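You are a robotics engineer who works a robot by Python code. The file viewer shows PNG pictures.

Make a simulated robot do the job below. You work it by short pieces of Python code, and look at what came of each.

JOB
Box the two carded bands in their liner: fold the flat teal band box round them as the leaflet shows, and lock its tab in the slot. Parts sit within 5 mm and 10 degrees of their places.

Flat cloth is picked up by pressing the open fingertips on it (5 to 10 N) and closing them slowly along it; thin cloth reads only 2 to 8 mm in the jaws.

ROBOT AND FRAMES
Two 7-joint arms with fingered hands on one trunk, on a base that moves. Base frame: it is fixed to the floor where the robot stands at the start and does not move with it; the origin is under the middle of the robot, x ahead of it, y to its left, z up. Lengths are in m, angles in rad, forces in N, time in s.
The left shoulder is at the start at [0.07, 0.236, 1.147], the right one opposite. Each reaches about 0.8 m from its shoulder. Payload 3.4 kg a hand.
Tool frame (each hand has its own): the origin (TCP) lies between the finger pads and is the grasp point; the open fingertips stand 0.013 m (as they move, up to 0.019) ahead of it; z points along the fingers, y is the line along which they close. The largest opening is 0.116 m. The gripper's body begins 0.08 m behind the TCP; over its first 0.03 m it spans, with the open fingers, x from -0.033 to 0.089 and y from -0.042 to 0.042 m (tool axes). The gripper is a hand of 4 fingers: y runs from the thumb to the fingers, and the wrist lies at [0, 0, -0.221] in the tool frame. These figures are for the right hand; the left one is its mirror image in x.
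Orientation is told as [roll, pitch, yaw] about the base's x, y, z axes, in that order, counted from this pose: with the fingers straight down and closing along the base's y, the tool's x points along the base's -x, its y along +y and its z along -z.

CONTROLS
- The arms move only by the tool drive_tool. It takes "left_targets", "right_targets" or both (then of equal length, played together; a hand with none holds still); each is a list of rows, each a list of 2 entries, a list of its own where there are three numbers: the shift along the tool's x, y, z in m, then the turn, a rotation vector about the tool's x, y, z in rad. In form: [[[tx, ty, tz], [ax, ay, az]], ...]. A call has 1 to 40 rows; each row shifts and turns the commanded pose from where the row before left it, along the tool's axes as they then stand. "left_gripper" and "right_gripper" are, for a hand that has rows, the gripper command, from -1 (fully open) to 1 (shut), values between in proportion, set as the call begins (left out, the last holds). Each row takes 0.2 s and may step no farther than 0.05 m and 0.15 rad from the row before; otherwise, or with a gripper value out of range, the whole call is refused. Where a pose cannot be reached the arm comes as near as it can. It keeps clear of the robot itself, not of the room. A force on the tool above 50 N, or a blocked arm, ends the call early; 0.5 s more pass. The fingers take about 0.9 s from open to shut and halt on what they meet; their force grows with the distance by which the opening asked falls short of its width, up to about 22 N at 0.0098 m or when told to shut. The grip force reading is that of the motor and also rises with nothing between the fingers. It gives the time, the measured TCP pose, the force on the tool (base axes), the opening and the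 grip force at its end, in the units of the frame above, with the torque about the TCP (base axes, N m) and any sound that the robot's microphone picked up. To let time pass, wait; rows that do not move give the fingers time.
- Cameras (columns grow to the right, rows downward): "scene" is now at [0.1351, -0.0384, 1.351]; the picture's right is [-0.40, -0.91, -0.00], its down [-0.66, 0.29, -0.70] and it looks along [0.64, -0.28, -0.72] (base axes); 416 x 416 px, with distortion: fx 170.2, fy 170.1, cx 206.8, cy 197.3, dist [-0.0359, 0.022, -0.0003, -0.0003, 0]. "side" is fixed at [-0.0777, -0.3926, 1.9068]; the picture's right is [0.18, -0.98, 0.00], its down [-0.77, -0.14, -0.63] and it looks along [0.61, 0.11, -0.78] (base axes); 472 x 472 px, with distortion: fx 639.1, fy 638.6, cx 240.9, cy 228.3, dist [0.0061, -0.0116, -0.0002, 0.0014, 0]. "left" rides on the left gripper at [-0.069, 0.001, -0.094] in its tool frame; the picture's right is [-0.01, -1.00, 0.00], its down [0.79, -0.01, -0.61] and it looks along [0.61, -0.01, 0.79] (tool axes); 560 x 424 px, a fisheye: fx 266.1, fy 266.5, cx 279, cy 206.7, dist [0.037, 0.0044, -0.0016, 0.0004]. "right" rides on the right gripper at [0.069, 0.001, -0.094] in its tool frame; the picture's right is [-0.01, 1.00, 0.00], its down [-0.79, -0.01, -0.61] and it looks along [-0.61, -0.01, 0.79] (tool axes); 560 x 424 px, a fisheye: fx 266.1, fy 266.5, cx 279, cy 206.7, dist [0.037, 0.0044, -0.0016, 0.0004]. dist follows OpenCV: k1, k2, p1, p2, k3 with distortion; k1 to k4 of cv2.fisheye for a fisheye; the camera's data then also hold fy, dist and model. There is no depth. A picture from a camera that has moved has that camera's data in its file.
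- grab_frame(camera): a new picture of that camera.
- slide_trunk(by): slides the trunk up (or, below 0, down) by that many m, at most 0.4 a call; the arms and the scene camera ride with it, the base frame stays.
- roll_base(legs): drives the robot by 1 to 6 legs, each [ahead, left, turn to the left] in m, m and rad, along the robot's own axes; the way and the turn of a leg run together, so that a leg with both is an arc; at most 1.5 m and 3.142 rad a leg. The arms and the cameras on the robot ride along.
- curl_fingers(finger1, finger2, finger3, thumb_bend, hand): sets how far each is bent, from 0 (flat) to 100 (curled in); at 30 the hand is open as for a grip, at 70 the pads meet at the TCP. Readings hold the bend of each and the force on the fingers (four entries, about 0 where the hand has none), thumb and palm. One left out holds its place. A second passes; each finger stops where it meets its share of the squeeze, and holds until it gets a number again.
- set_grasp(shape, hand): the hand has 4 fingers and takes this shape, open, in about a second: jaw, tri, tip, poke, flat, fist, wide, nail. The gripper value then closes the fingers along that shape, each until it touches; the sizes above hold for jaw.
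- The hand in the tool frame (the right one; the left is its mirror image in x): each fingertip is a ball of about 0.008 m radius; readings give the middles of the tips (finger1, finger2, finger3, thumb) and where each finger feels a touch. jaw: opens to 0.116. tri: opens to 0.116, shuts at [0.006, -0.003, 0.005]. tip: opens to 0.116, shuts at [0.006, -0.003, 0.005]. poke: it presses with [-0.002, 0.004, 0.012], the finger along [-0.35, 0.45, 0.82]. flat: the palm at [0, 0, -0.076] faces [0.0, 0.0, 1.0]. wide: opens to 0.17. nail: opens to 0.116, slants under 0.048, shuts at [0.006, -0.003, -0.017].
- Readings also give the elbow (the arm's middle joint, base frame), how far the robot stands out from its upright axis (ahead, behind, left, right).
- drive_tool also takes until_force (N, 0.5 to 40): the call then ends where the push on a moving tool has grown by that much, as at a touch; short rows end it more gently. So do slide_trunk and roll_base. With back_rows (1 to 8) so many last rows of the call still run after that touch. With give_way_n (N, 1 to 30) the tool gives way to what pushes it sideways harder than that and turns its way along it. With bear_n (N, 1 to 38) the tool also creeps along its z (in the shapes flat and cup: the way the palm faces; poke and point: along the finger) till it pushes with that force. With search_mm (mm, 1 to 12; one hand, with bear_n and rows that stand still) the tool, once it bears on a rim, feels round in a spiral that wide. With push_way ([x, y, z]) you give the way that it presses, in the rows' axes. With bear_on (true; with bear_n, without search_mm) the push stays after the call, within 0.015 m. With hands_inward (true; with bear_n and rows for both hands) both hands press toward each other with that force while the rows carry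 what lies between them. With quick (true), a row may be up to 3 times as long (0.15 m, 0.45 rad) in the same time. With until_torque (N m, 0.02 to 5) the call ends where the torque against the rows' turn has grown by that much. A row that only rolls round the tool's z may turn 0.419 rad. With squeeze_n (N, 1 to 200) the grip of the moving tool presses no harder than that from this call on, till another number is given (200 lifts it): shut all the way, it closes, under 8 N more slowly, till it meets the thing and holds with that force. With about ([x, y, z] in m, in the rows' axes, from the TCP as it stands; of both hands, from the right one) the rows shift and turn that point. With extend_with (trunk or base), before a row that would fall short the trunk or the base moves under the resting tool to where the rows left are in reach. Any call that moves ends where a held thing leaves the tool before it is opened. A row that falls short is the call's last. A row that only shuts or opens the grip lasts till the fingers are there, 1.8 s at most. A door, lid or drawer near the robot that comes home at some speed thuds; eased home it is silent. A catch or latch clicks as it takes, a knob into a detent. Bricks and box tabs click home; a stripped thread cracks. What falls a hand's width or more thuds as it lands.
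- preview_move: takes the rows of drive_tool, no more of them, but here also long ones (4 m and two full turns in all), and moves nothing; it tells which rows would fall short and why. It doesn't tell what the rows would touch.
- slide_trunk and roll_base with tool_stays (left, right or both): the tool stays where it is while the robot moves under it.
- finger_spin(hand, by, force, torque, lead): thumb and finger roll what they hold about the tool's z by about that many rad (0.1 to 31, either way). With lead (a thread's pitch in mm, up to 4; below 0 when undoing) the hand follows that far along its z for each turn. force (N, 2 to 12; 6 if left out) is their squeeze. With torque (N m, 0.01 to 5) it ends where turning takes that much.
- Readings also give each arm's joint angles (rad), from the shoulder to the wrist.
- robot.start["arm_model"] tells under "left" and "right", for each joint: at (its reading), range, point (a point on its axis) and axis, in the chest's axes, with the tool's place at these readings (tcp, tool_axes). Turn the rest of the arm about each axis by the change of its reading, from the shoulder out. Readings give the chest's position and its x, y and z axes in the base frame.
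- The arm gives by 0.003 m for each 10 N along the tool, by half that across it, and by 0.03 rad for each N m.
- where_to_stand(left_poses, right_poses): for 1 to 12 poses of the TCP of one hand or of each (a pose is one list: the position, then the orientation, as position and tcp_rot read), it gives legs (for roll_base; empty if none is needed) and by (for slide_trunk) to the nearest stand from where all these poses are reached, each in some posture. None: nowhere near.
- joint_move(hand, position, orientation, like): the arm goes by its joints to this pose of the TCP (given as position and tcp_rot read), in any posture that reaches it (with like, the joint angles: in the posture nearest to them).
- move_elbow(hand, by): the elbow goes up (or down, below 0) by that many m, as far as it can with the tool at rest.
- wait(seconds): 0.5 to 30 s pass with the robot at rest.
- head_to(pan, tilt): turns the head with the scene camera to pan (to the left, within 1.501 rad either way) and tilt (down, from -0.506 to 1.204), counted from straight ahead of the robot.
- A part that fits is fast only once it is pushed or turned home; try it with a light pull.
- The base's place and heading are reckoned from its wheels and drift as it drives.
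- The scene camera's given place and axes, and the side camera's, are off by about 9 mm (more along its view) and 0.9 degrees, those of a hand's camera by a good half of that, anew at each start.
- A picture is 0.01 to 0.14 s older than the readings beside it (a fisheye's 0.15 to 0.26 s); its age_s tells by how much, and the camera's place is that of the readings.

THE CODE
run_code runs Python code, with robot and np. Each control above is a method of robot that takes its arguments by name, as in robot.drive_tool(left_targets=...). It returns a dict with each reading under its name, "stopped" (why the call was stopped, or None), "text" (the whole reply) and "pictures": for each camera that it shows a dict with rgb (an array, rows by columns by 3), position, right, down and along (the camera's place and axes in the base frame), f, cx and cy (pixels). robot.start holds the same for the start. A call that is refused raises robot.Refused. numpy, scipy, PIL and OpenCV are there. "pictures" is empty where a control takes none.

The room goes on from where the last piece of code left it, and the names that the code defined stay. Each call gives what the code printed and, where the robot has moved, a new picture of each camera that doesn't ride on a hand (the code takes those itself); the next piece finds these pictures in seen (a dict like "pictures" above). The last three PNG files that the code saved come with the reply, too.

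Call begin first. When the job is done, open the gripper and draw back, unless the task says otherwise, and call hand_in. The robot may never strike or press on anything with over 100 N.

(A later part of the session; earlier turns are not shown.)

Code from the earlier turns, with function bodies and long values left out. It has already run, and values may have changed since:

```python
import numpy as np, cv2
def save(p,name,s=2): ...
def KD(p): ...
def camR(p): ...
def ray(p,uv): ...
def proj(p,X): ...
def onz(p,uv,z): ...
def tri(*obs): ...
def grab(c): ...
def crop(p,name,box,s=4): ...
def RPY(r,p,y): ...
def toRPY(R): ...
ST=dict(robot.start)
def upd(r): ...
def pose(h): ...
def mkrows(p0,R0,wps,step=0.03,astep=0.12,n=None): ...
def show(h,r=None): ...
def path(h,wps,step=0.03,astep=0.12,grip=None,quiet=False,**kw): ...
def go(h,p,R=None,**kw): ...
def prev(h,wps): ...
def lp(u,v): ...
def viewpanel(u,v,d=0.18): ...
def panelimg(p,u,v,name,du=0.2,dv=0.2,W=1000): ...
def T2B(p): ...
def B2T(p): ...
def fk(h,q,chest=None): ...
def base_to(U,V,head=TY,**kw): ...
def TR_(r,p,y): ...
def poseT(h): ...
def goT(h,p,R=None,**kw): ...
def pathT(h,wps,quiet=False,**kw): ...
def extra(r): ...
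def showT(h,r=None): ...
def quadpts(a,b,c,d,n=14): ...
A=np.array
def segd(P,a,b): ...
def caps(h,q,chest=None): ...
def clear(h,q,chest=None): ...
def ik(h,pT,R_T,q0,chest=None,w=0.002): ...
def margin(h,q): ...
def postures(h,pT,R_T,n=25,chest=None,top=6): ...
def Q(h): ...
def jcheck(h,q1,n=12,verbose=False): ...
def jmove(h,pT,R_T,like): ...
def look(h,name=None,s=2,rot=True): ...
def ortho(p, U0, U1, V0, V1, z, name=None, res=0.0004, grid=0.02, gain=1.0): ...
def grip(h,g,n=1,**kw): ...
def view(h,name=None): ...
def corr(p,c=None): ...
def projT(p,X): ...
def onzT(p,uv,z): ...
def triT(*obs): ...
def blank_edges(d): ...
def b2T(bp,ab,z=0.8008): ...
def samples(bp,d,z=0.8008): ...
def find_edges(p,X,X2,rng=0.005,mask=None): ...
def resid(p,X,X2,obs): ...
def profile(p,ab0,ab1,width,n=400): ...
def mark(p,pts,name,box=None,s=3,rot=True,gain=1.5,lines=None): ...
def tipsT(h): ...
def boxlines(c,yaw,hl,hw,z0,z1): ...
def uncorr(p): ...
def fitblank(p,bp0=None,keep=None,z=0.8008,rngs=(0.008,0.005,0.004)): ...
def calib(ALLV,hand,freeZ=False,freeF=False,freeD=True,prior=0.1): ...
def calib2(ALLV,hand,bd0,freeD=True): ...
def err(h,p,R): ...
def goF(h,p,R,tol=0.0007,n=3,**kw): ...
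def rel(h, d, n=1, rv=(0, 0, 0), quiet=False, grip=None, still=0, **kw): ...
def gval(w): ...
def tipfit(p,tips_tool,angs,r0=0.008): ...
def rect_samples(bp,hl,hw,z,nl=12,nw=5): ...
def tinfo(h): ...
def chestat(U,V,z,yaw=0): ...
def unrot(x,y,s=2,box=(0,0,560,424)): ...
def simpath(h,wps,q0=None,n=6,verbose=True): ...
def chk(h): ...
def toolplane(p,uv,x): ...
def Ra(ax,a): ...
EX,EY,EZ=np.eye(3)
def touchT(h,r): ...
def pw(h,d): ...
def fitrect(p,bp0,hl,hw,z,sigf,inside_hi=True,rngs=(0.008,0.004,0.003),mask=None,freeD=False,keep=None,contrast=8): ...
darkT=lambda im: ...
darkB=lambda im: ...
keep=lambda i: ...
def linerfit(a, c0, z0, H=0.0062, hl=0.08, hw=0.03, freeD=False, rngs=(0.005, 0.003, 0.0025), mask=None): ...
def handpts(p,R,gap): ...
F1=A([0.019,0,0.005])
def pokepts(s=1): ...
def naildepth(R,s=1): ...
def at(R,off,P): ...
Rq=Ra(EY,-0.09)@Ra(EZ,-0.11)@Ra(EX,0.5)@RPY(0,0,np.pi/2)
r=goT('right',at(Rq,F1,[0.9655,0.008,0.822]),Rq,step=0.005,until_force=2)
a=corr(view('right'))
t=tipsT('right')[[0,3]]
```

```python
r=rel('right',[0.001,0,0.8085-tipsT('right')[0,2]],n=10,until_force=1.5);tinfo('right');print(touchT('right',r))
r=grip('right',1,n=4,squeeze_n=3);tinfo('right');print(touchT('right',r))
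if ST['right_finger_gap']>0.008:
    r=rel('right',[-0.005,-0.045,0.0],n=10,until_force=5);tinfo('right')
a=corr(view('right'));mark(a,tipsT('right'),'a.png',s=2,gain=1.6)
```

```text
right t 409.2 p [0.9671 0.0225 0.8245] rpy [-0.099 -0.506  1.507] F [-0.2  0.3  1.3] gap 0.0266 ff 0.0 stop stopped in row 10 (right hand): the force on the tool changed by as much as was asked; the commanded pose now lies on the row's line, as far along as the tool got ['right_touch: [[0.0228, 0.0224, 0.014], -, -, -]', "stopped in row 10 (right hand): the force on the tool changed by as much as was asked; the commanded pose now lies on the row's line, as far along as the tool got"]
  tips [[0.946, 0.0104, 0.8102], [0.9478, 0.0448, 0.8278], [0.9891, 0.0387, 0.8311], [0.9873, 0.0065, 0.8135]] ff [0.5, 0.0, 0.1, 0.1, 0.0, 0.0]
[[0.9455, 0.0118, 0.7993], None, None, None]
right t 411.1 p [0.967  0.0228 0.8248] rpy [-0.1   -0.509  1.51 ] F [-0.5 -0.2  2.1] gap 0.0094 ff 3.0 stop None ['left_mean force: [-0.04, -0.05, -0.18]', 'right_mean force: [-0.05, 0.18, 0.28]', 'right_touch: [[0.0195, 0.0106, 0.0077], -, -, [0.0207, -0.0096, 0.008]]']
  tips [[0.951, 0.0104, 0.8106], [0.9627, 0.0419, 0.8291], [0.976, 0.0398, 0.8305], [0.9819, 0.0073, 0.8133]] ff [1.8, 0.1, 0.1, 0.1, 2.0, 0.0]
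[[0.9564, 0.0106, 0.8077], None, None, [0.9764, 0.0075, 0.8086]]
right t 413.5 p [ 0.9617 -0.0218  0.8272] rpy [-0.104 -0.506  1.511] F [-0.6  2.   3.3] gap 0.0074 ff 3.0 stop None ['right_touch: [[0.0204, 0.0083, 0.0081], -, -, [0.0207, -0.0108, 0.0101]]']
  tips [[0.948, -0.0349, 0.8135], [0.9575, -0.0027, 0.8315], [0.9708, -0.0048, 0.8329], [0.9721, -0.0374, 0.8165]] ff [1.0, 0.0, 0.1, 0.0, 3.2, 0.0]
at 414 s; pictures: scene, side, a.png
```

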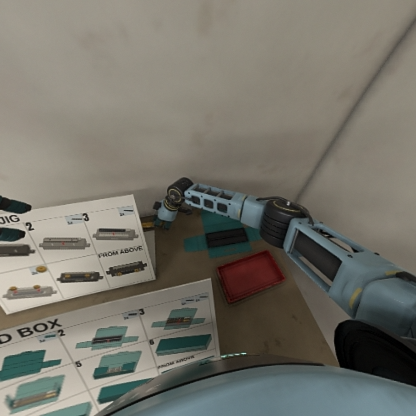

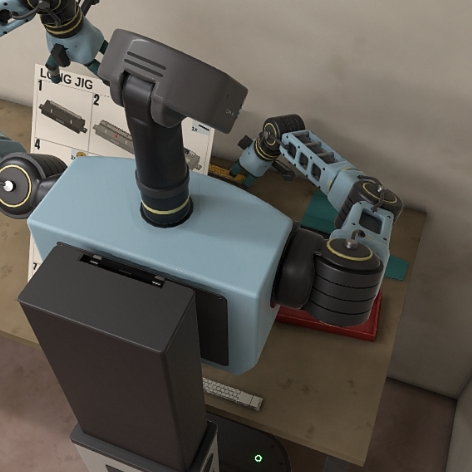

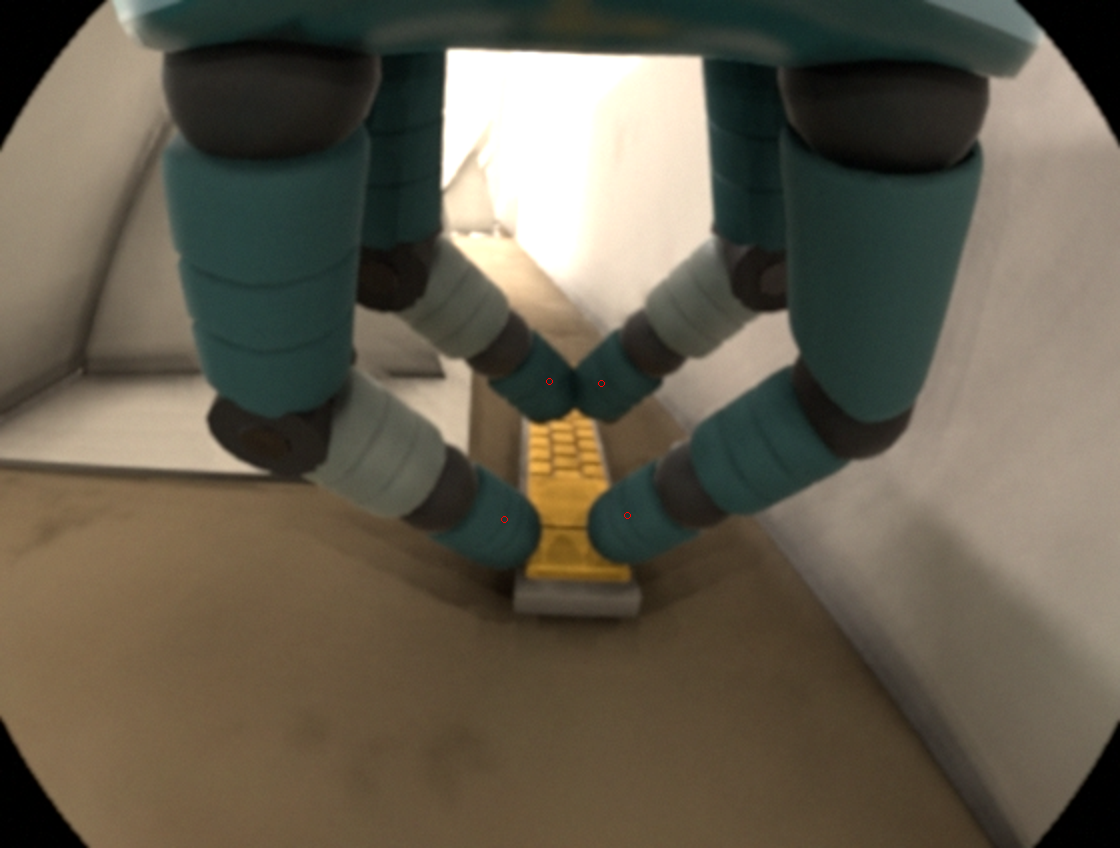

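```python
r=rel('right',[-0.008,-0.025,0.0],n=8,bear_n=3,push_way=pw('right',[0,0,-1]));tinfo('right')
grip('right',gval(0.030),n=3,squeeze_n=200)
r=rel('right',[0,0,0.008],n=2)
p=tipsT('right')[[0,3]].mean(0);print(p)
Rq=Ra(EZ,-0.11)@Ra(EX,0.3)@RPY(0,0,np.pi/2)
r=goT('right',at(Rq,F1,p+[0,0.004,0]),Rq,step=0.005,astep=0.04,until_force=2);chk('right');tinfo('right')
a=corr(view('right'));t=tipsT('right')[[0,3]];mark(a,np.r_[t,t*[1,1,0]+[0,0,0.809]],'a.png',box=(140,60,420,300),s=4,gain=1.5)
ortho(a,0.91,1.01,-0.10,0.08,0.809,'b.png',res=0.00018,gain=1.6,grid=0.01)
```

```text
right t 416.3 p [ 0.9533 -0.047   0.8278] rpy [-0.104 -0.506  1.511] F [1.  1.8 3.6] gap 0.0069 ff 3.0 stop None ['right_touch: [[0.0212, 0.0076, 0.008], -, -, [0.0209, -0.0109, 0.0112]]']
  tips [[0.9401, -0.0609, 0.8147], [0.95, -0.0278, 0.8325], [0.9624, -0.029, 0.8332], [0.9642, -0.0623, 0.8175]] ff [0.9, 0.1, 0.0, 0.1, 3.3, 0.1]
right t 417.8 p [ 0.9524 -0.0479  0.8263] rpy [-0.102 -0.509  1.509] F [ 0.1 -0.3 -0.5] gap 0.0305 ff 0.0 stop None ['left_mean force: [-0.16, 0.0, -0.09]', 'right_mean force: [0.2, 0.04, 0.95]']
right t 418.8 p [ 0.9514 -0.0474  0.8347] rpy [-0.102 -0.509  1.509] F [ 0.1 -0.1 -0.1] gap 0.0305 ff 0.1 stop None []
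[ 0.9503 -0.0613  0.8209]
right t 420.6 p [ 0.9526 -0.0412  0.8299] rpy [ 0.002 -0.3    1.463] F [-0.5 -0.6  0.3] gap 0.0305 ff 0.1 stop None []
   q [ 1.15 -0.01 -1.41  0.87 -1.82  1.17  0.94] (np.float64(0.013), 'wrist-wall')
  tips [[0.9269, -0.0547, 0.8196], [0.9317, -0.0186, 0.8321], [0.9771, -0.0243, 0.83], [0.9732, -0.0603, 0.819]] ff [0.1, 0.0, 0.0, 0.0, 0.1, 0.0]
at 421 s; pictures: scene, side, a.png, b.png
```

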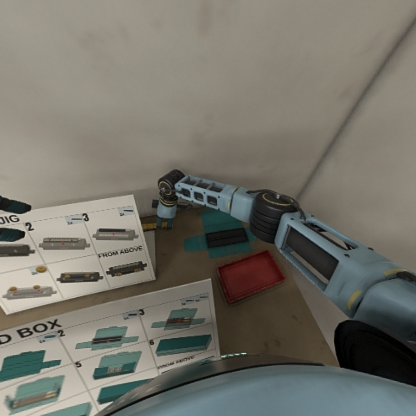

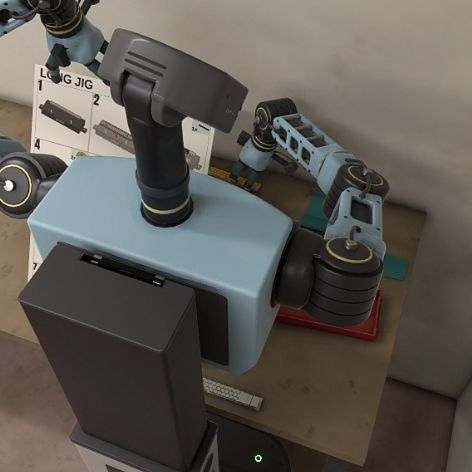

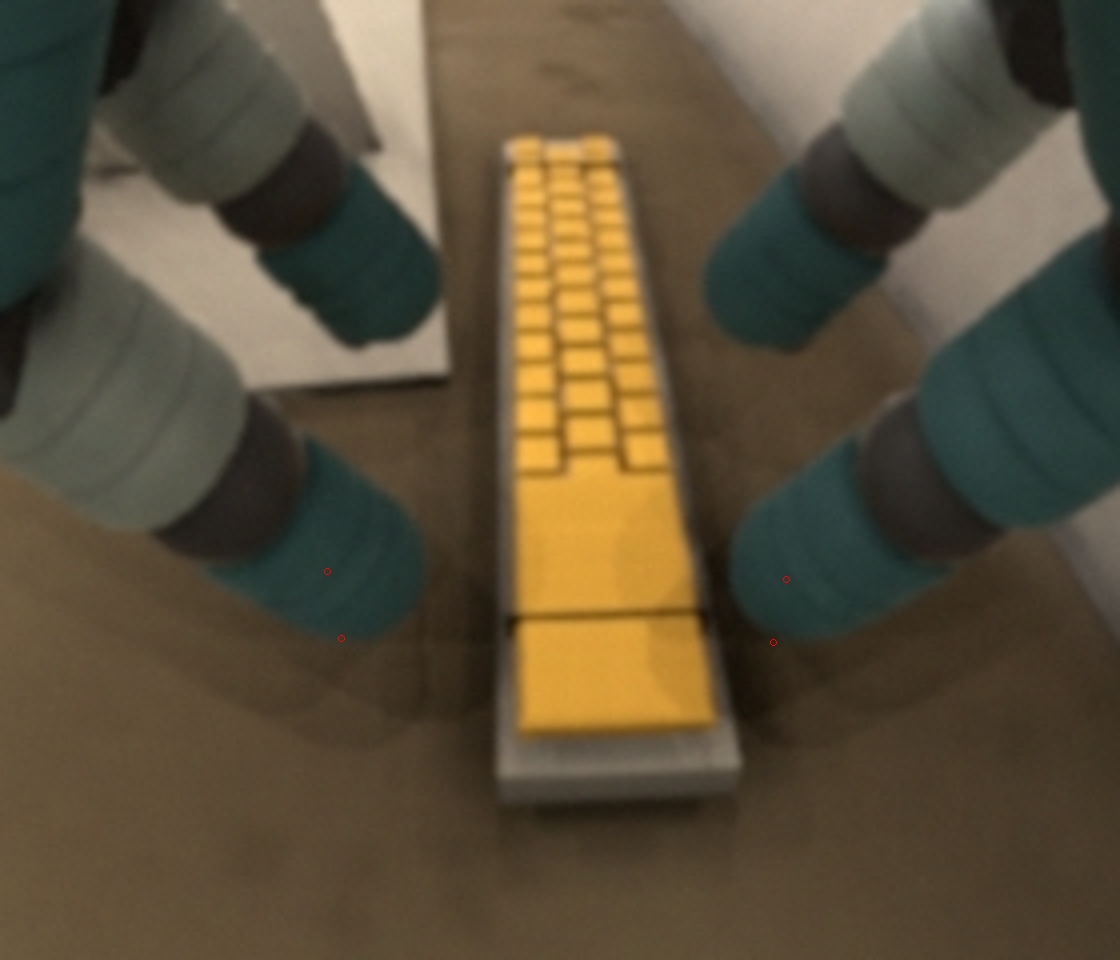

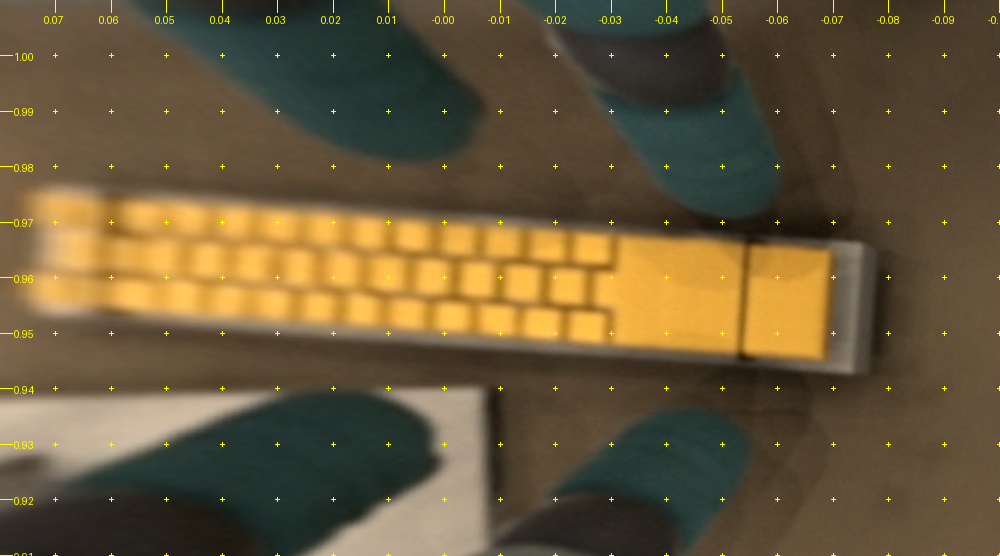

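```python
rel('right',[0.003,0,-0.003],n=2,until_force=2)
r=rel('right',[0,0,-0.010],n=8,until_force=1.5);tinfo('right')
DOWN=lambda h:pw(h,[0,0,-1])
r=grip('right',1,n=4,squeeze_n=2.5,bear_n=1.5,push_way=DOWN('right'));tinfo('right');print(touchT('right',r))
r=rel('right',[-0.008,-0.05,0],n=10,bear_n=1.5,push_way=DOWN('right'));tinfo('right')
r=rel('right',[-0.018,-0.043,0],n=10,bear_n=1.5,push_way=DOWN('right'));tinfo('right')
grip('right',gval(0.034),n=3,squeeze_n=200)
r=rel('right',[0,0,0.012],n=2)
goT('right',[0.935,-0.105,0.845],RPY(0,0,np.pi/2-0.15),step=0.015);chk('right')
a=corr(view('right'));mark(a,tipsT('right'),'a.png',s=2,gain=1.5)
ortho(a,0.89,0.99,-0.19,0.01,0.809,'b.png',res=0.00018,gain=1.6,grid=0.01)
```

```text
right t 421.9 p [ 0.9578 -0.0416  0.8269] rpy [ 0.002 -0.3    1.461] F [0.3 0.5 0. ] gap 0.0305 ff 0.0 stop None []
right t 424.2 p [ 0.9575 -0.041   0.8205] rpy [ 0.    -0.298  1.463] F [-0.3  0.  -0.9] gap 0.0308 ff 0.0 stop stopped in row 8 (right hand): the force on the tool changed by as much as was asked; the commanded pose now lies on the row's line, as far along as the tool got ["stopped in row 8 (right hand): the force on the tool changed by as much as was asked; the commanded pose now lies on the row's line, as far along as the tool got"]
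  tips [[0.9318, -0.0545, 0.8102], [0.9366, -0.0184, 0.8226], [0.9819, -0.0241, 0.8206], [0.978, -0.0601, 0.8097]] ff [0.0, 0.0, 0.1, 0.1, 0.2, 0.1]
right t 426.0 p [ 0.9573 -0.0407  0.8206] rpy [ 0.    -0.3    1.463] F [-0.2 -0.9  1.7] gap 0.0105 ff 2.9 stop None ['left_mean force: [0.02, -0.06, -0.3]', 'right_mean force: [-0.16, 0.0, 1.79]', 'right_touch: [[0.0205, 0.0127, 0.009], -, -, [0.0204, -0.0119, 0.0082]]']
  tips [[0.9388, -0.0547, 0.8103], [0.9521, -0.0204, 0.8214], [0.9654, -0.0221, 0.8204], [0.9722, -0.0593, 0.811]] ff [2.6, 0.0, 0.1, 0.1, 2.0, 0.0]
[[0.9429, -0.0562, 0.8059], None, None, [0.9673, -0.059, 0.8067]]
right t 428.5 p [ 0.948  -0.0907  0.821 ] rpy [ 0.    -0.3    1.461] F [-0.1  0.8  0.6] gap 0.0098 ff 2.7 stop None ['right_touch: [[0.0205, 0.0126, 0.0087], -, -, [0.0196, -0.0106, 0.0074]]']
  tips [[0.9295, -0.1046, 0.8107], [0.9428, -0.0704, 0.8218], [0.9538, -0.0709, 0.8221], [0.9617, -0.1082, 0.81]] ff [2.6, 0.1, 0.0, 0.0, 2.7, 0.0]
right t 431.0 p [ 0.9299 -0.1336  0.8208] rpy [ 0.    -0.3    1.461] F [0.3 0.9 1.3] gap 0.0098 ff 2.3 stop None ['right_touch: [[0.0202, 0.011, 0.0086], -, -, [0.0196, -0.0112, 0.0093]]']
  tips [[0.9124, -0.1483, 0.8111], [0.9247, -0.1133, 0.8216], [0.9357, -0.1139, 0.8219], [0.9436, -0.1512, 0.8098]] ff [2.6, 0.0, 0.1, 0.0, 3.0, 0.0]
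right t 433.1 p [ 0.93   -0.1338  0.8203] rpy [ 0.    -0.3    1.463] F [0.4 0.7 0.6] gap 0.0339 ff 0.2 stop None ['left_mean force: [-0.07, -0.08, 0.07]', 'right_mean force: [0.22, 0.24, 1.0]', 'right_touch: [-, -, -, [0.0242, -0.0271, 0.0143]]']
right t 434.0 p [ 0.9294 -0.1351  0.8329] rpy [ 0.    -0.3    1.461] F [ 1.2  0.9 -0.7] gap 0.0337 ff 0.0 stop None []
right t 435.2 p [ 0.9375 -0.1031  0.8455] rpy [ 0.003 -0.002  1.42 ] F [-0.5  0.3 -0.1] gap 0.0337 ff 0.1 stop None []
   q [ 1.23  0.05 -1.5   1.   -1.88  1.43  1.12] (np.float64(0.02), 'wrist-wall')
at 436 s; pictures: scene, side, a.png, b.png
```

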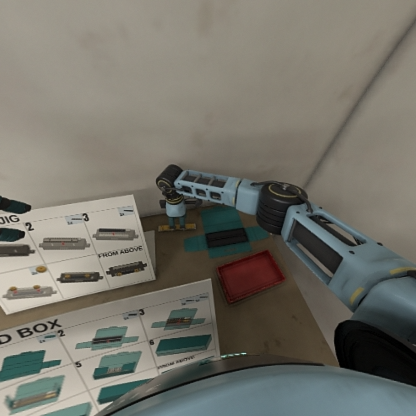

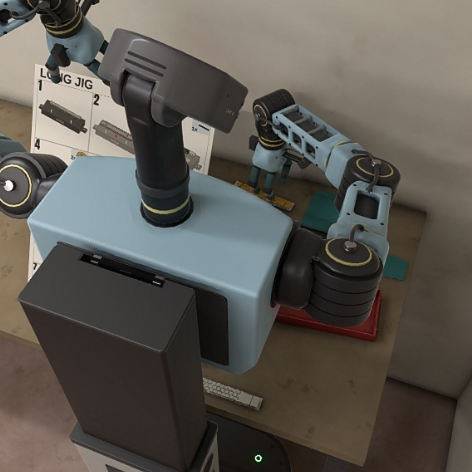

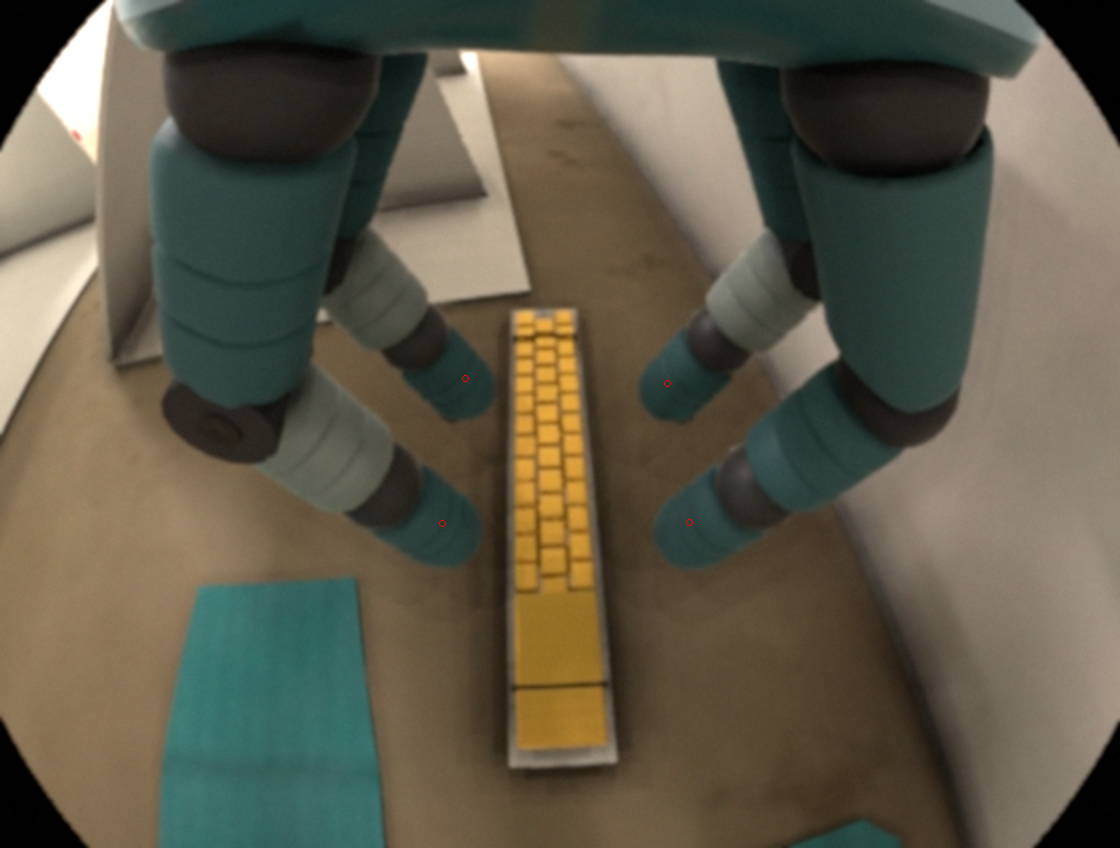

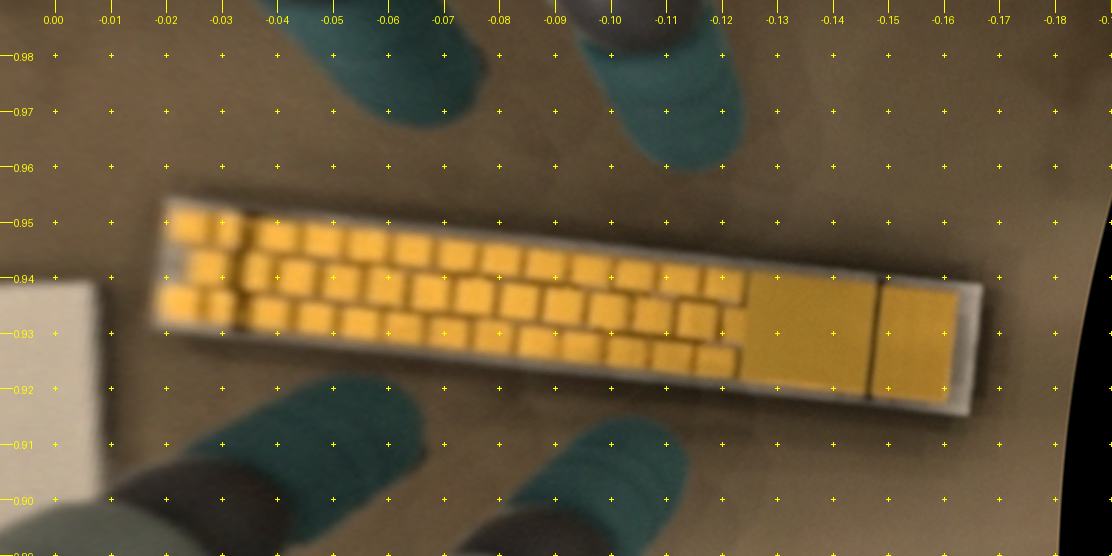

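```python
goT('right',[0.925,-0.105,0.845],RPY(0,0,np.pi/2-0.11))
upd(robot.set_grasp(shape='nail',hand='right'))
grip('right',gval(0.036),n=4)
Rb=RPY(0,0,np.pi/2-0.11)
goF('right',[0.934,-0.097,0.806],Rb,until_force=3);chk('right');tinfo('right')
r=rel('right',[0,0,-0.018],n=12,until_force=2);tinfo('right')
r=rel('right',[0,0,0],n=4,bear_n=3)
r=grip('right',1,n=6,squeeze_n=5,bear_n=3);tinfo('right');print(touchT('right',r))
r=rel('right',[0,0,0.016],n=2,still=2);tinfo('right');print(touchT('right',r))
a=corr(view('right'));mark(a,tipsT('right'),'a.png',s=2,gain=1.5)
```

```text
right t 436.5 p [ 0.9254 -0.105   0.8441] rpy [-0.008  0.     1.461] F [-0.   0.7  0.4] gap 0.0337 ff 0.1 stop None []
right t 439.8 p [ 0.9251 -0.1042  0.845 ] rpy [-0.006  0.     1.463] F [-0.2  0.1 -0.4] gap 0.0353 ff 0.0 stop None ['left_mean force: [0.06, -0.2, -0.08]', 'right_mean force: [-0.08, 0.06, 0.0]']
right t 441.9 p [ 0.9342 -0.0972  0.8055] rpy [0.001 0.003 1.462] F [-0.3  0.1  0. ] gap 0.0352 ff 0.1 stop None []
   q [ 1.17 -0.01 -1.54  0.88 -1.91  1.35  1.05] (np.float64(0.024), 'wrist-wall')
  tips [[0.9076, -0.1132, 0.8231], [0.9111, -0.0756, 0.8226], [0.9614, -0.0805, 0.822], [0.9564, -0.1186, 0.8224]] ff [0.0, 0.0, 0.0, 0.0, 0.0, 0.1]
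right t 444.6 p [ 0.932  -0.1     0.7925] rpy [0.001 0.003 1.462] F [-0.8  0.8  0. ] gap 0.0353 ff 0.1 stop stopped in row 11 (right hand): the force on the tool changed by as much as was asked; the commanded pose now lies on the row's line, as far along as the tool got ["stopped in row 11 (right hand): the force on the tool changed by as much as was asked; the commanded pose now lies on the row's line, as far along as the tool got"]
  tips [[0.9054, -0.1159, 0.8101], [0.9089, -0.0784, 0.8096], [0.9593, -0.0833, 0.809], [0.9542, -0.1214, 0.8094]] ff [0.0, 0.0, 0.1, 0.0, 0.0, 0.1]
right t 445.6 p [ 0.9318 -0.1002  0.7923] rpy [-0.001  0.002  1.462] F [-0.3 -1.5  3.8] gap 0.0348 ff 0.1 stop None ['left_mean force: [-0.26, -0.08, -0.1]', 'right_mean force: [0.26, -0.22, 2.13]', 'right_touch: [[0.0182, 0.0233, -0.0087], [-0.0191, 0.0237, -0.0079], [-0.0189, -0.0246, -0.0076], [0.0233, -0.024, -0.0086]]']
right t 447.0 p [ 0.9327 -0.0995  0.791 ] rpy [0.001 0.003 1.462] F [1.7 0.2 2.4] gap 0.0191 ff 5.4 stop None ['left_mean force: [-0.17, 0.12, 0.21]', 'right_mean force: [0.3, 0.09, 2.71]', 'right_touch: [[0.0192, 0.0129, -0.0137], [-0.0197, 0.0115, -0.0149], [-0.0194, -0.0122, -0.0148], [0.0194, -0.0119, -0.0139]]']
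  tips [[0.9144, -0.1159, 0.8096], [0.9182, -0.0781, 0.8087], [0.9519, -0.0822, 0.8093], [0.9468, -0.12, 0.8088]] ff [3.0, 2.8, 3.2, 0.0, 3.3, 0.1]
[[0.9178, -0.1172, 0.8048], [0.9234, -0.0787, 0.8059], [0.9469, -0.0815, 0.8057], [0.9424, -0.1201, 0.8049]]
right t 448.1 p [ 0.933  -0.0974  0.8033] rpy [0.001 0.003 1.462] F [ 0.4  0.2 -0.3] gap 0.0049 ff 0.1 stop stopped in row 4 (right hand): the held thing left the tool; the commanded pose is now the measured one ['left_mean force: [-0.07, -0.46, -0.58]', 'right_mean force: [-0.47, 1.16, -0.23]', 'stopped in row 4 (right hand): the held thing left the tool; the commanded pose is now the measured one']
  tips [[0.921, -0.1149, 0.8217], [0.9253, -0.0772, 0.8218], [0.9447, -0.0796, 0.8209], [0.9402, -0.1175, 0.8221]] ff [0.0, 0.1, 0.1, 0.0, 0.0, 0.0]
None
at 449 s; pictures: scene, side, a.png
```

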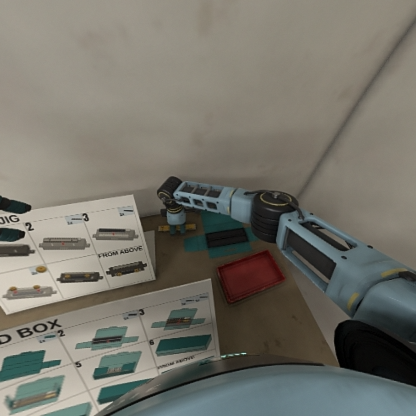

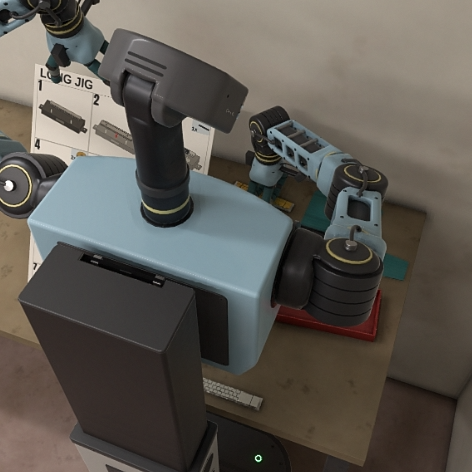

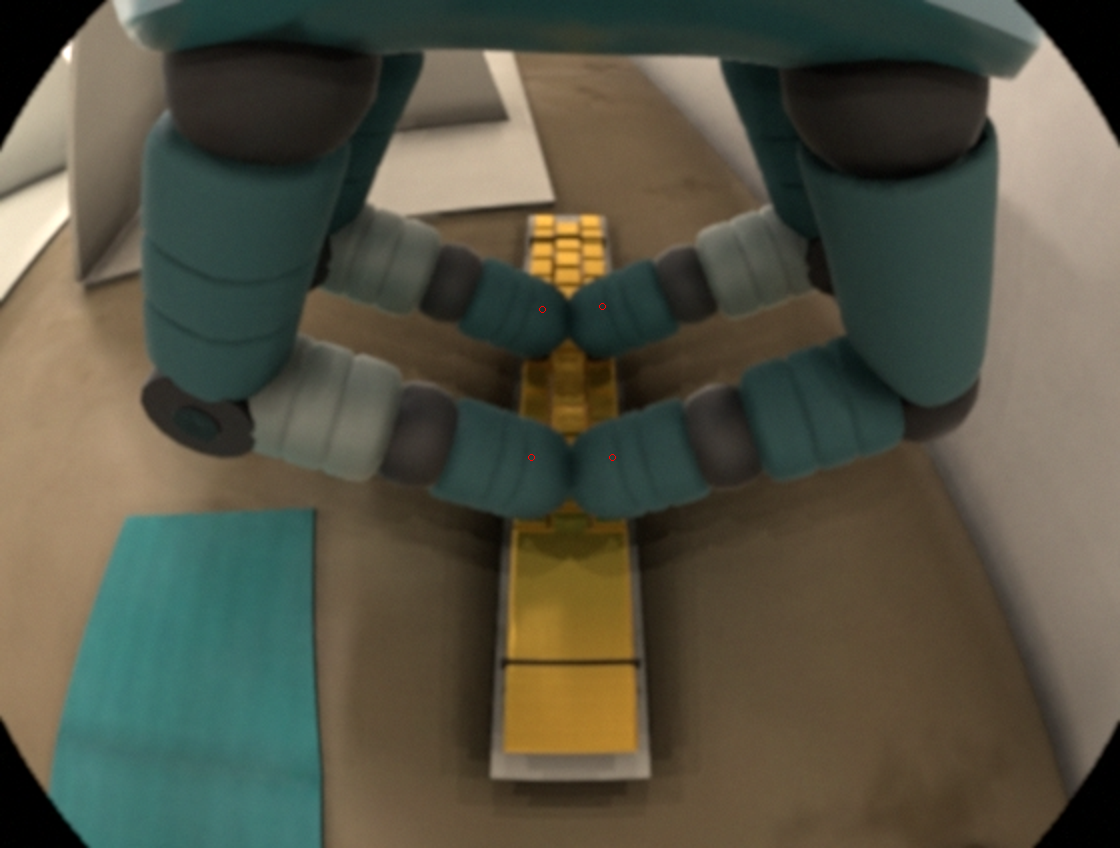

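```python
rel('right',[0,-0.02,0.05],n=4)
goT('right',[0.90,-0.16,0.89],RPY(0,-0.1,0))
upd(robot.set_grasp(shape='wide',hand='right'));upd(robot.wait(seconds=1));print(ST['right_fingertips'],ST['right_finger_gap'])
a=corr(view('right'));mark(a,tipsT('right'),'a.png',s=2,gain=1.5)
grip('right',1-2*0.15/0.17,n=3,squeeze_n=200);print(ST['right_fingertips'])
b=corr(view('right'));mark(b,tipsT('right'),'b.png',s=2,gain=1.5)
ortho(b,0.89,0.99,-0.21,0.01,0.8055,'c.png',res=0.0002,gain=1.6,grid=0.01)
```

```text
right t 450.0 p [ 0.9309 -0.119   0.8525] rpy [-0.001  0.002  1.462] F [-0.3 -0.2  0. ] gap 0.0 ff 5.5 stop None []
right t 453.2 p [ 0.9024 -0.1591  0.8896] rpy [ 0.003 -0.102  0.002] F [-0.2  0.6  0.1] gap 0.0 ff 4.7 stop None []
[[0.0189, 0.0944, -0.0132], [-0.019, 0.0924, -0.0115], [-0.0193, -0.0955, -0.0127], [0.0188, -0.0931, -0.0123]] 0.1671
right t 457.0 p [ 0.9023 -0.159   0.8896] rpy [ 0.002 -0.101  0.003] F [-0.4 -0.5  0.4] gap 0.1473 ff 0.0 stop None ['left_mean force: [0.12, -0.07, 0.25]', 'right_mean force: [-0.25, -0.09, -0.07]']
[[0.0196, 0.0826, -0.0059], [-0.0181, 0.0822, -0.0067], [-0.019, -0.0831, -0.0062], [0.0184, -0.0825, -0.0068]]
at 458 s; pictures: scene, side, a.png, b.png, c.png
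```

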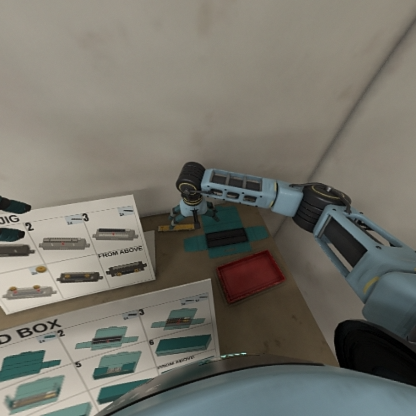

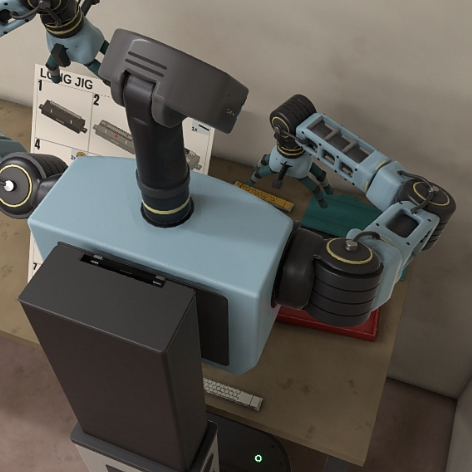

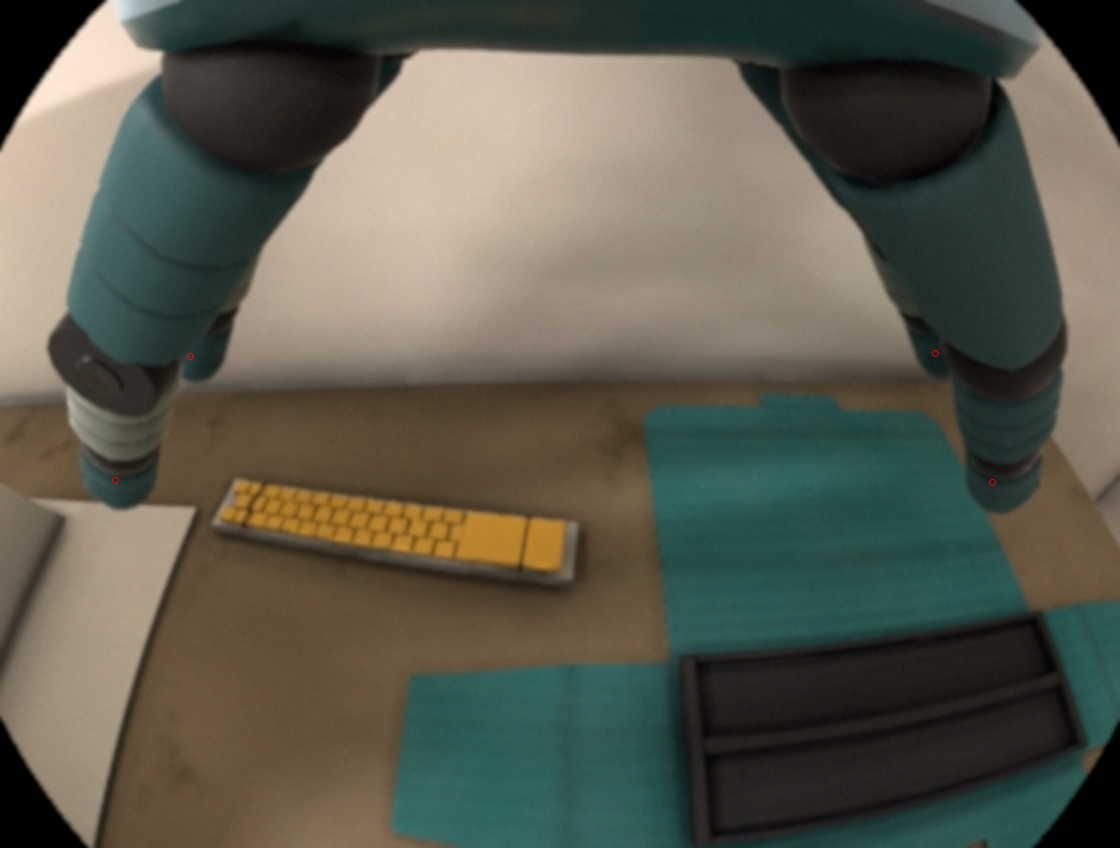

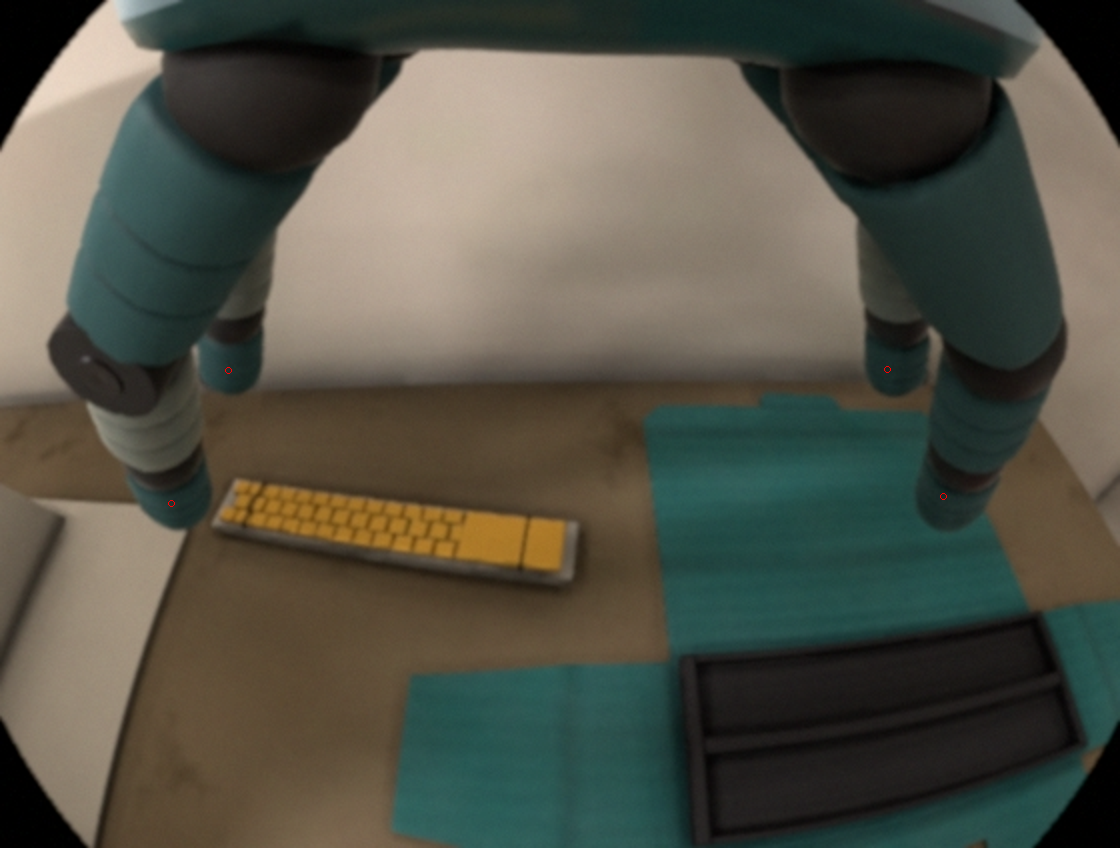

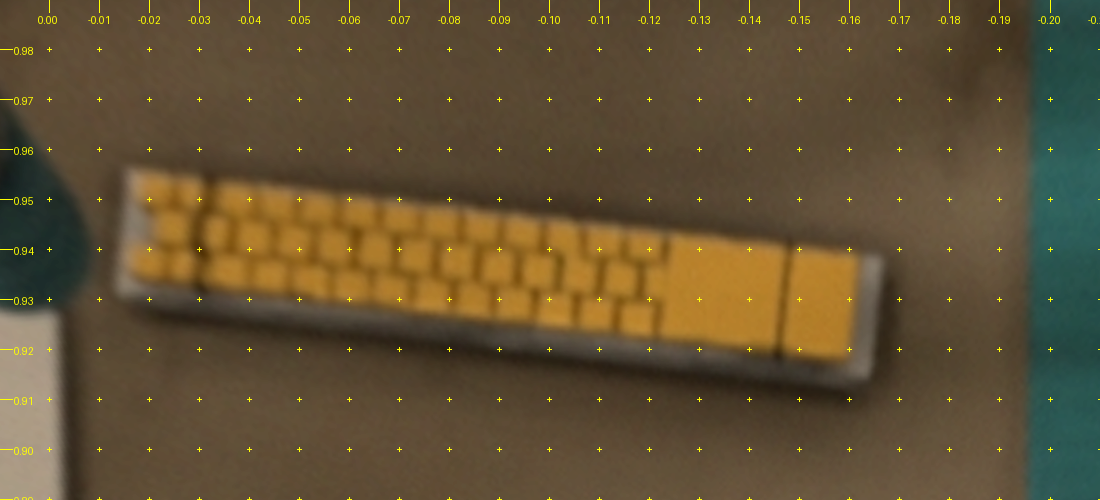

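```python
print('plate corner',onzT(a,[unrot(195,507)],0.803))
upd(robot.set_grasp(shape='jaw',hand='right'))
goT('right',[0.92,-0.13,0.86],Rb,grip=gval(0.034))
goF('right',[0.9335,-0.105,0.826],Rb)
r=rel('right',[0,0,-0.015],n=10,until_force=2)
r=grip('right',1,n=4,squeeze_n=2,bear_n=1.5)
r=rel('right',[-0.002,-0.013,0],n=5,rv=[0,0,0.0],bear_n=1.5);print(touchT('right',r))
r=rel('right',[0,0,0.006],n=10,still=2);tinfo('right');print(touchT('right',r))
a=corr(view('right'));mark(a,tipsT('right'),'a.png',s=2,gain=1.5)
```

```text
plate corner [[0.9416 0.0024 0.803 ]]
right t 461.6 p [ 0.9182 -0.1312  0.8607] rpy [0.002 0.001 1.457] F [-0.2 -0.9 -0.2] gap 0.0357 ff 0.0 stop None []
right t 464.8 p [ 0.9343 -0.1048  0.8256] rpy [-0.006 -0.002  1.466] F [0.3 0.6 1.1] gap 0.0357 ff 0.1 stop None []
right t 467.4 p [ 0.9341 -0.1055  0.8145] rpy [-0.004 -0.002  1.466] F [1.1 0.  0.7] gap 0.035 ff 0.0 stop stopped in row 10 (right hand): the force on the tool changed by as much as was asked; the commanded pose now lies on the row's line, as far along as the tool got ['right_touch: [[0.0207, 0.0272, 0.0138], [-0.017, 0.0267, 0.0133], -, -]', "stopped in row 10 (right hand): the force on the tool changed by as much as was asked; the commanded pose now lies on the row's line, as far along as the tool got"]
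right t 469.1 p [ 0.9347 -0.105   0.8148] rpy [-0.006 -0.002  1.466] F [0.6 1.  1.4] gap 0.0187 ff 1.6 stop None ['left_mean force: [-0.12, -0.04, 0.13]', 'right_mean force: [-0.29, 0.07, 1.89]', 'right_touch: [[0.0184, 0.0107, 0.0093], [-0.0188, 0.0112, 0.0087], [-0.019, -0.0117, 0.0088], [0.0182, -0.0128, 0.0089]]']
right t 470.7 p [ 0.9313 -0.1174  0.816 ] rpy [-0.004 -0.002  1.466] F [-1.7  1.7  2.3] gap 0.0191 ff 1.8 stop None ['right_touch: [[0.0187, 0.0112, 0.0078], [-0.0182, 0.011, 0.0069], [-0.0194, -0.0118, 0.0091], [0.0185, -0.0123, 0.0087]]']
[[0.9182, -0.1348, 0.8081], [0.9223, -0.0981, 0.8091], [0.9451, -0.0993, 0.807], [0.9416, -0.1371, 0.8073]]
right t 473.0 p [ 0.9323 -0.118   0.8195] rpy [-0.006 -0.002  1.466] F [0.4 0.1 0.9] gap 0.0164 ff 1.9 stop stopped in row 10 (right hand): the held thing left the tool; the commanded pose is now the measured one ['right_touch: [-, [-0.0195, 0.0087, 0.0114], [-0.0189, -0.0109, 0.0115], -]', 'stopped in row 10 (right hand): the held thing left the tool; the commanded pose is now the measured one']
  tips [[0.9177, -0.1356, 0.815], [0.9214, -0.0976, 0.8161], [0.9481, -0.1006, 0.8152], [0.9462, -0.1384, 0.8163]] ff [0.2, 0.4, 0.3, 0.1, 0.0, 0.1]
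[None, [0.9258, -0.0977, 0.8081], [0.9452, -0.1003, 0.8081], None]
at 474 s; pictures: scene, side, a.png
```

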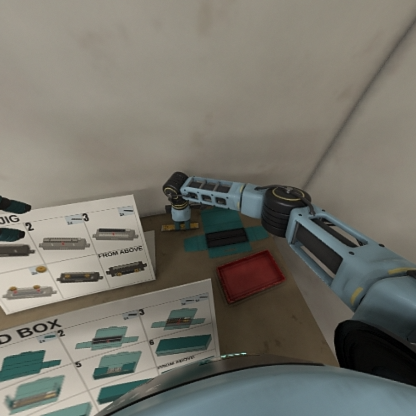

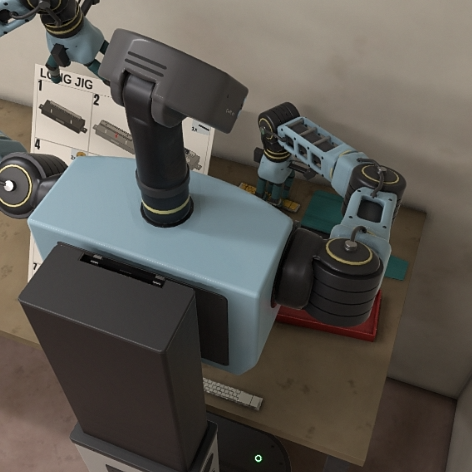

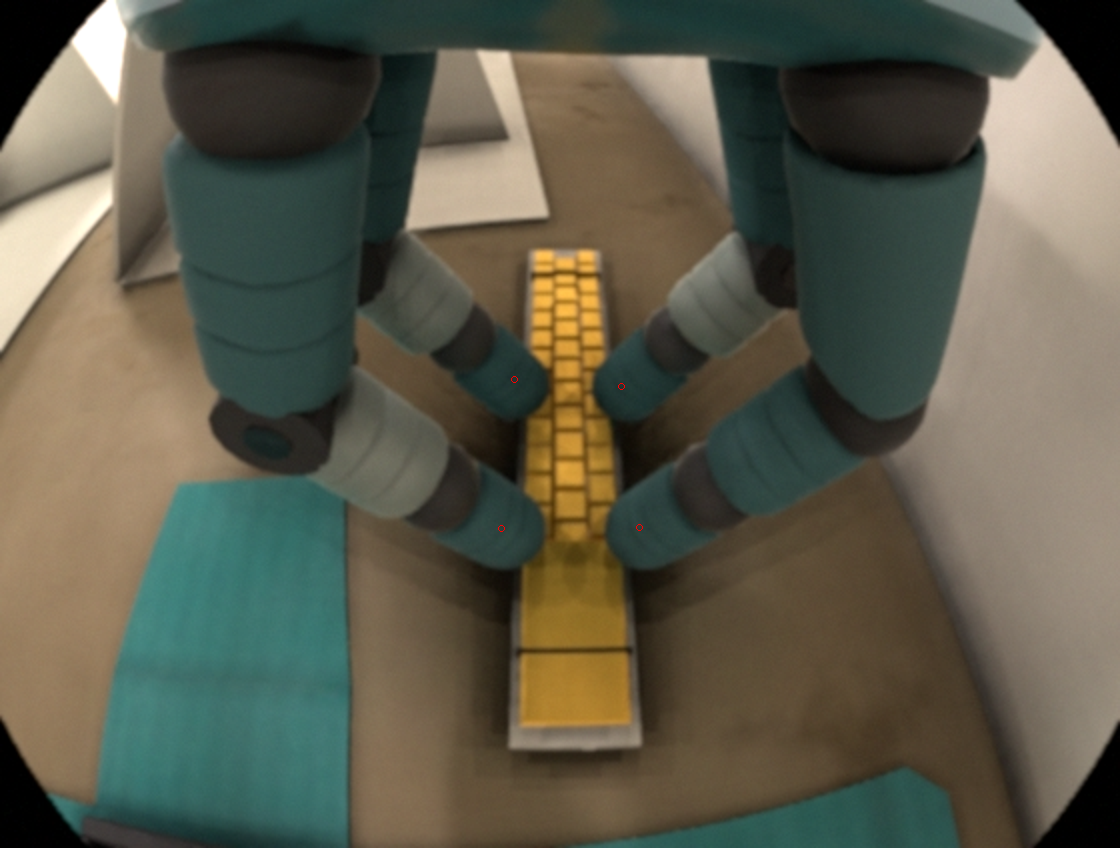

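```python
grip('right',gval(0.034),n=2,squeeze_n=200)
rel('right',[-0.01,-0.01,0.05],n=4)
Rw=Ra(EZ,-0.105)@RPY(0,-0.25,0)
goT('right',[0.925,-0.12,0.86],Rw)
upd(robot.set_grasp(shape='wide',hand='right'))
gw=lambda w:1-2*w/0.17
grip('right',gw(0.162),n=3);print(ST['right_fingertips'])
WM=A([0.019,0,np.mean([ST['right_fingertips'][0][2],ST['right_fingertips'][3][2]])])
goF('right',at(Rw,WM,[0.932,-0.104,0.825]),Rw);chk('right');tinfo('right')
a=corr(view('right'));t=tipsT('right')[[0,3]];mark(a,np.r_[t,t*[1,1,0]+[0,0,0.805]],'a.png',s=2,gain=1.5)
ortho(a,0.89,0.99,-0.21,0.01,0.8055,'c.png',res=0.0002,gain=1.6,grid=0.01)
```

```text
right t 475.1 p [ 0.9323 -0.1179  0.8192] rpy [-0.006 -0.002  1.466] F [-0.4 -0.3 -0.7] gap 0.0342 ff 0.0 stop None ['left_mean force: [-0.14, 0.28, 0.18]', 'right_mean force: [-0.08, 0.03, 0.74]']
right t 476.5 p [ 0.9223 -0.1284  0.8703] rpy [-0.006 -0.002  1.466] F [ 0.1 -0.1 -0.6] gap 0.0343 ff 0.0 stop None []
right t 479.9 p [ 0.9256 -0.1206  0.86  ] rpy [ 0.001 -0.248 -0.1  ] F [-0.   0.1 -0.2] gap 0.0343 ff 0.0 stop None []
right t 482.0 p [ 0.9255 -0.1205  0.8602] rpy [ 0.002 -0.246 -0.101] F [-0.   0.7  0. ] gap 0.1629 ff 0.0 stop None ['left_mean force: [0.12, 0.06, 0.36]', 'right_mean force: [-0.02, 0.02, -0.13]']
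[[0.0188, 0.0899, -0.0094], [-0.0187, 0.0889, -0.0095], [-0.019, -0.0879, -0.0085], [0.0184, -0.0899, -0.0096]]
right t 485.0 p [ 0.9524 -0.1055  0.8203] rpy [-0.002 -0.251 -0.103] F [-0.1 -0.1  0.3] gap 0.1639 ff 0.0 stop None []
   q [ 1.09  0.1  -1.44  1.17 -2.28  1.36  2.79] (np.float64(0.031), 'wrist-leaflet')
  tips [[0.9412, -0.014, 0.8246], [0.9772, -0.0187, 0.834], [0.959, -0.1968, 0.8346], [0.923, -0.1929, 0.8252]] ff [0.1, 0.1, 0.0, 0.0, 0.0, 0.0]
at 485 s; pictures: scene, side, a.png, c.png
```

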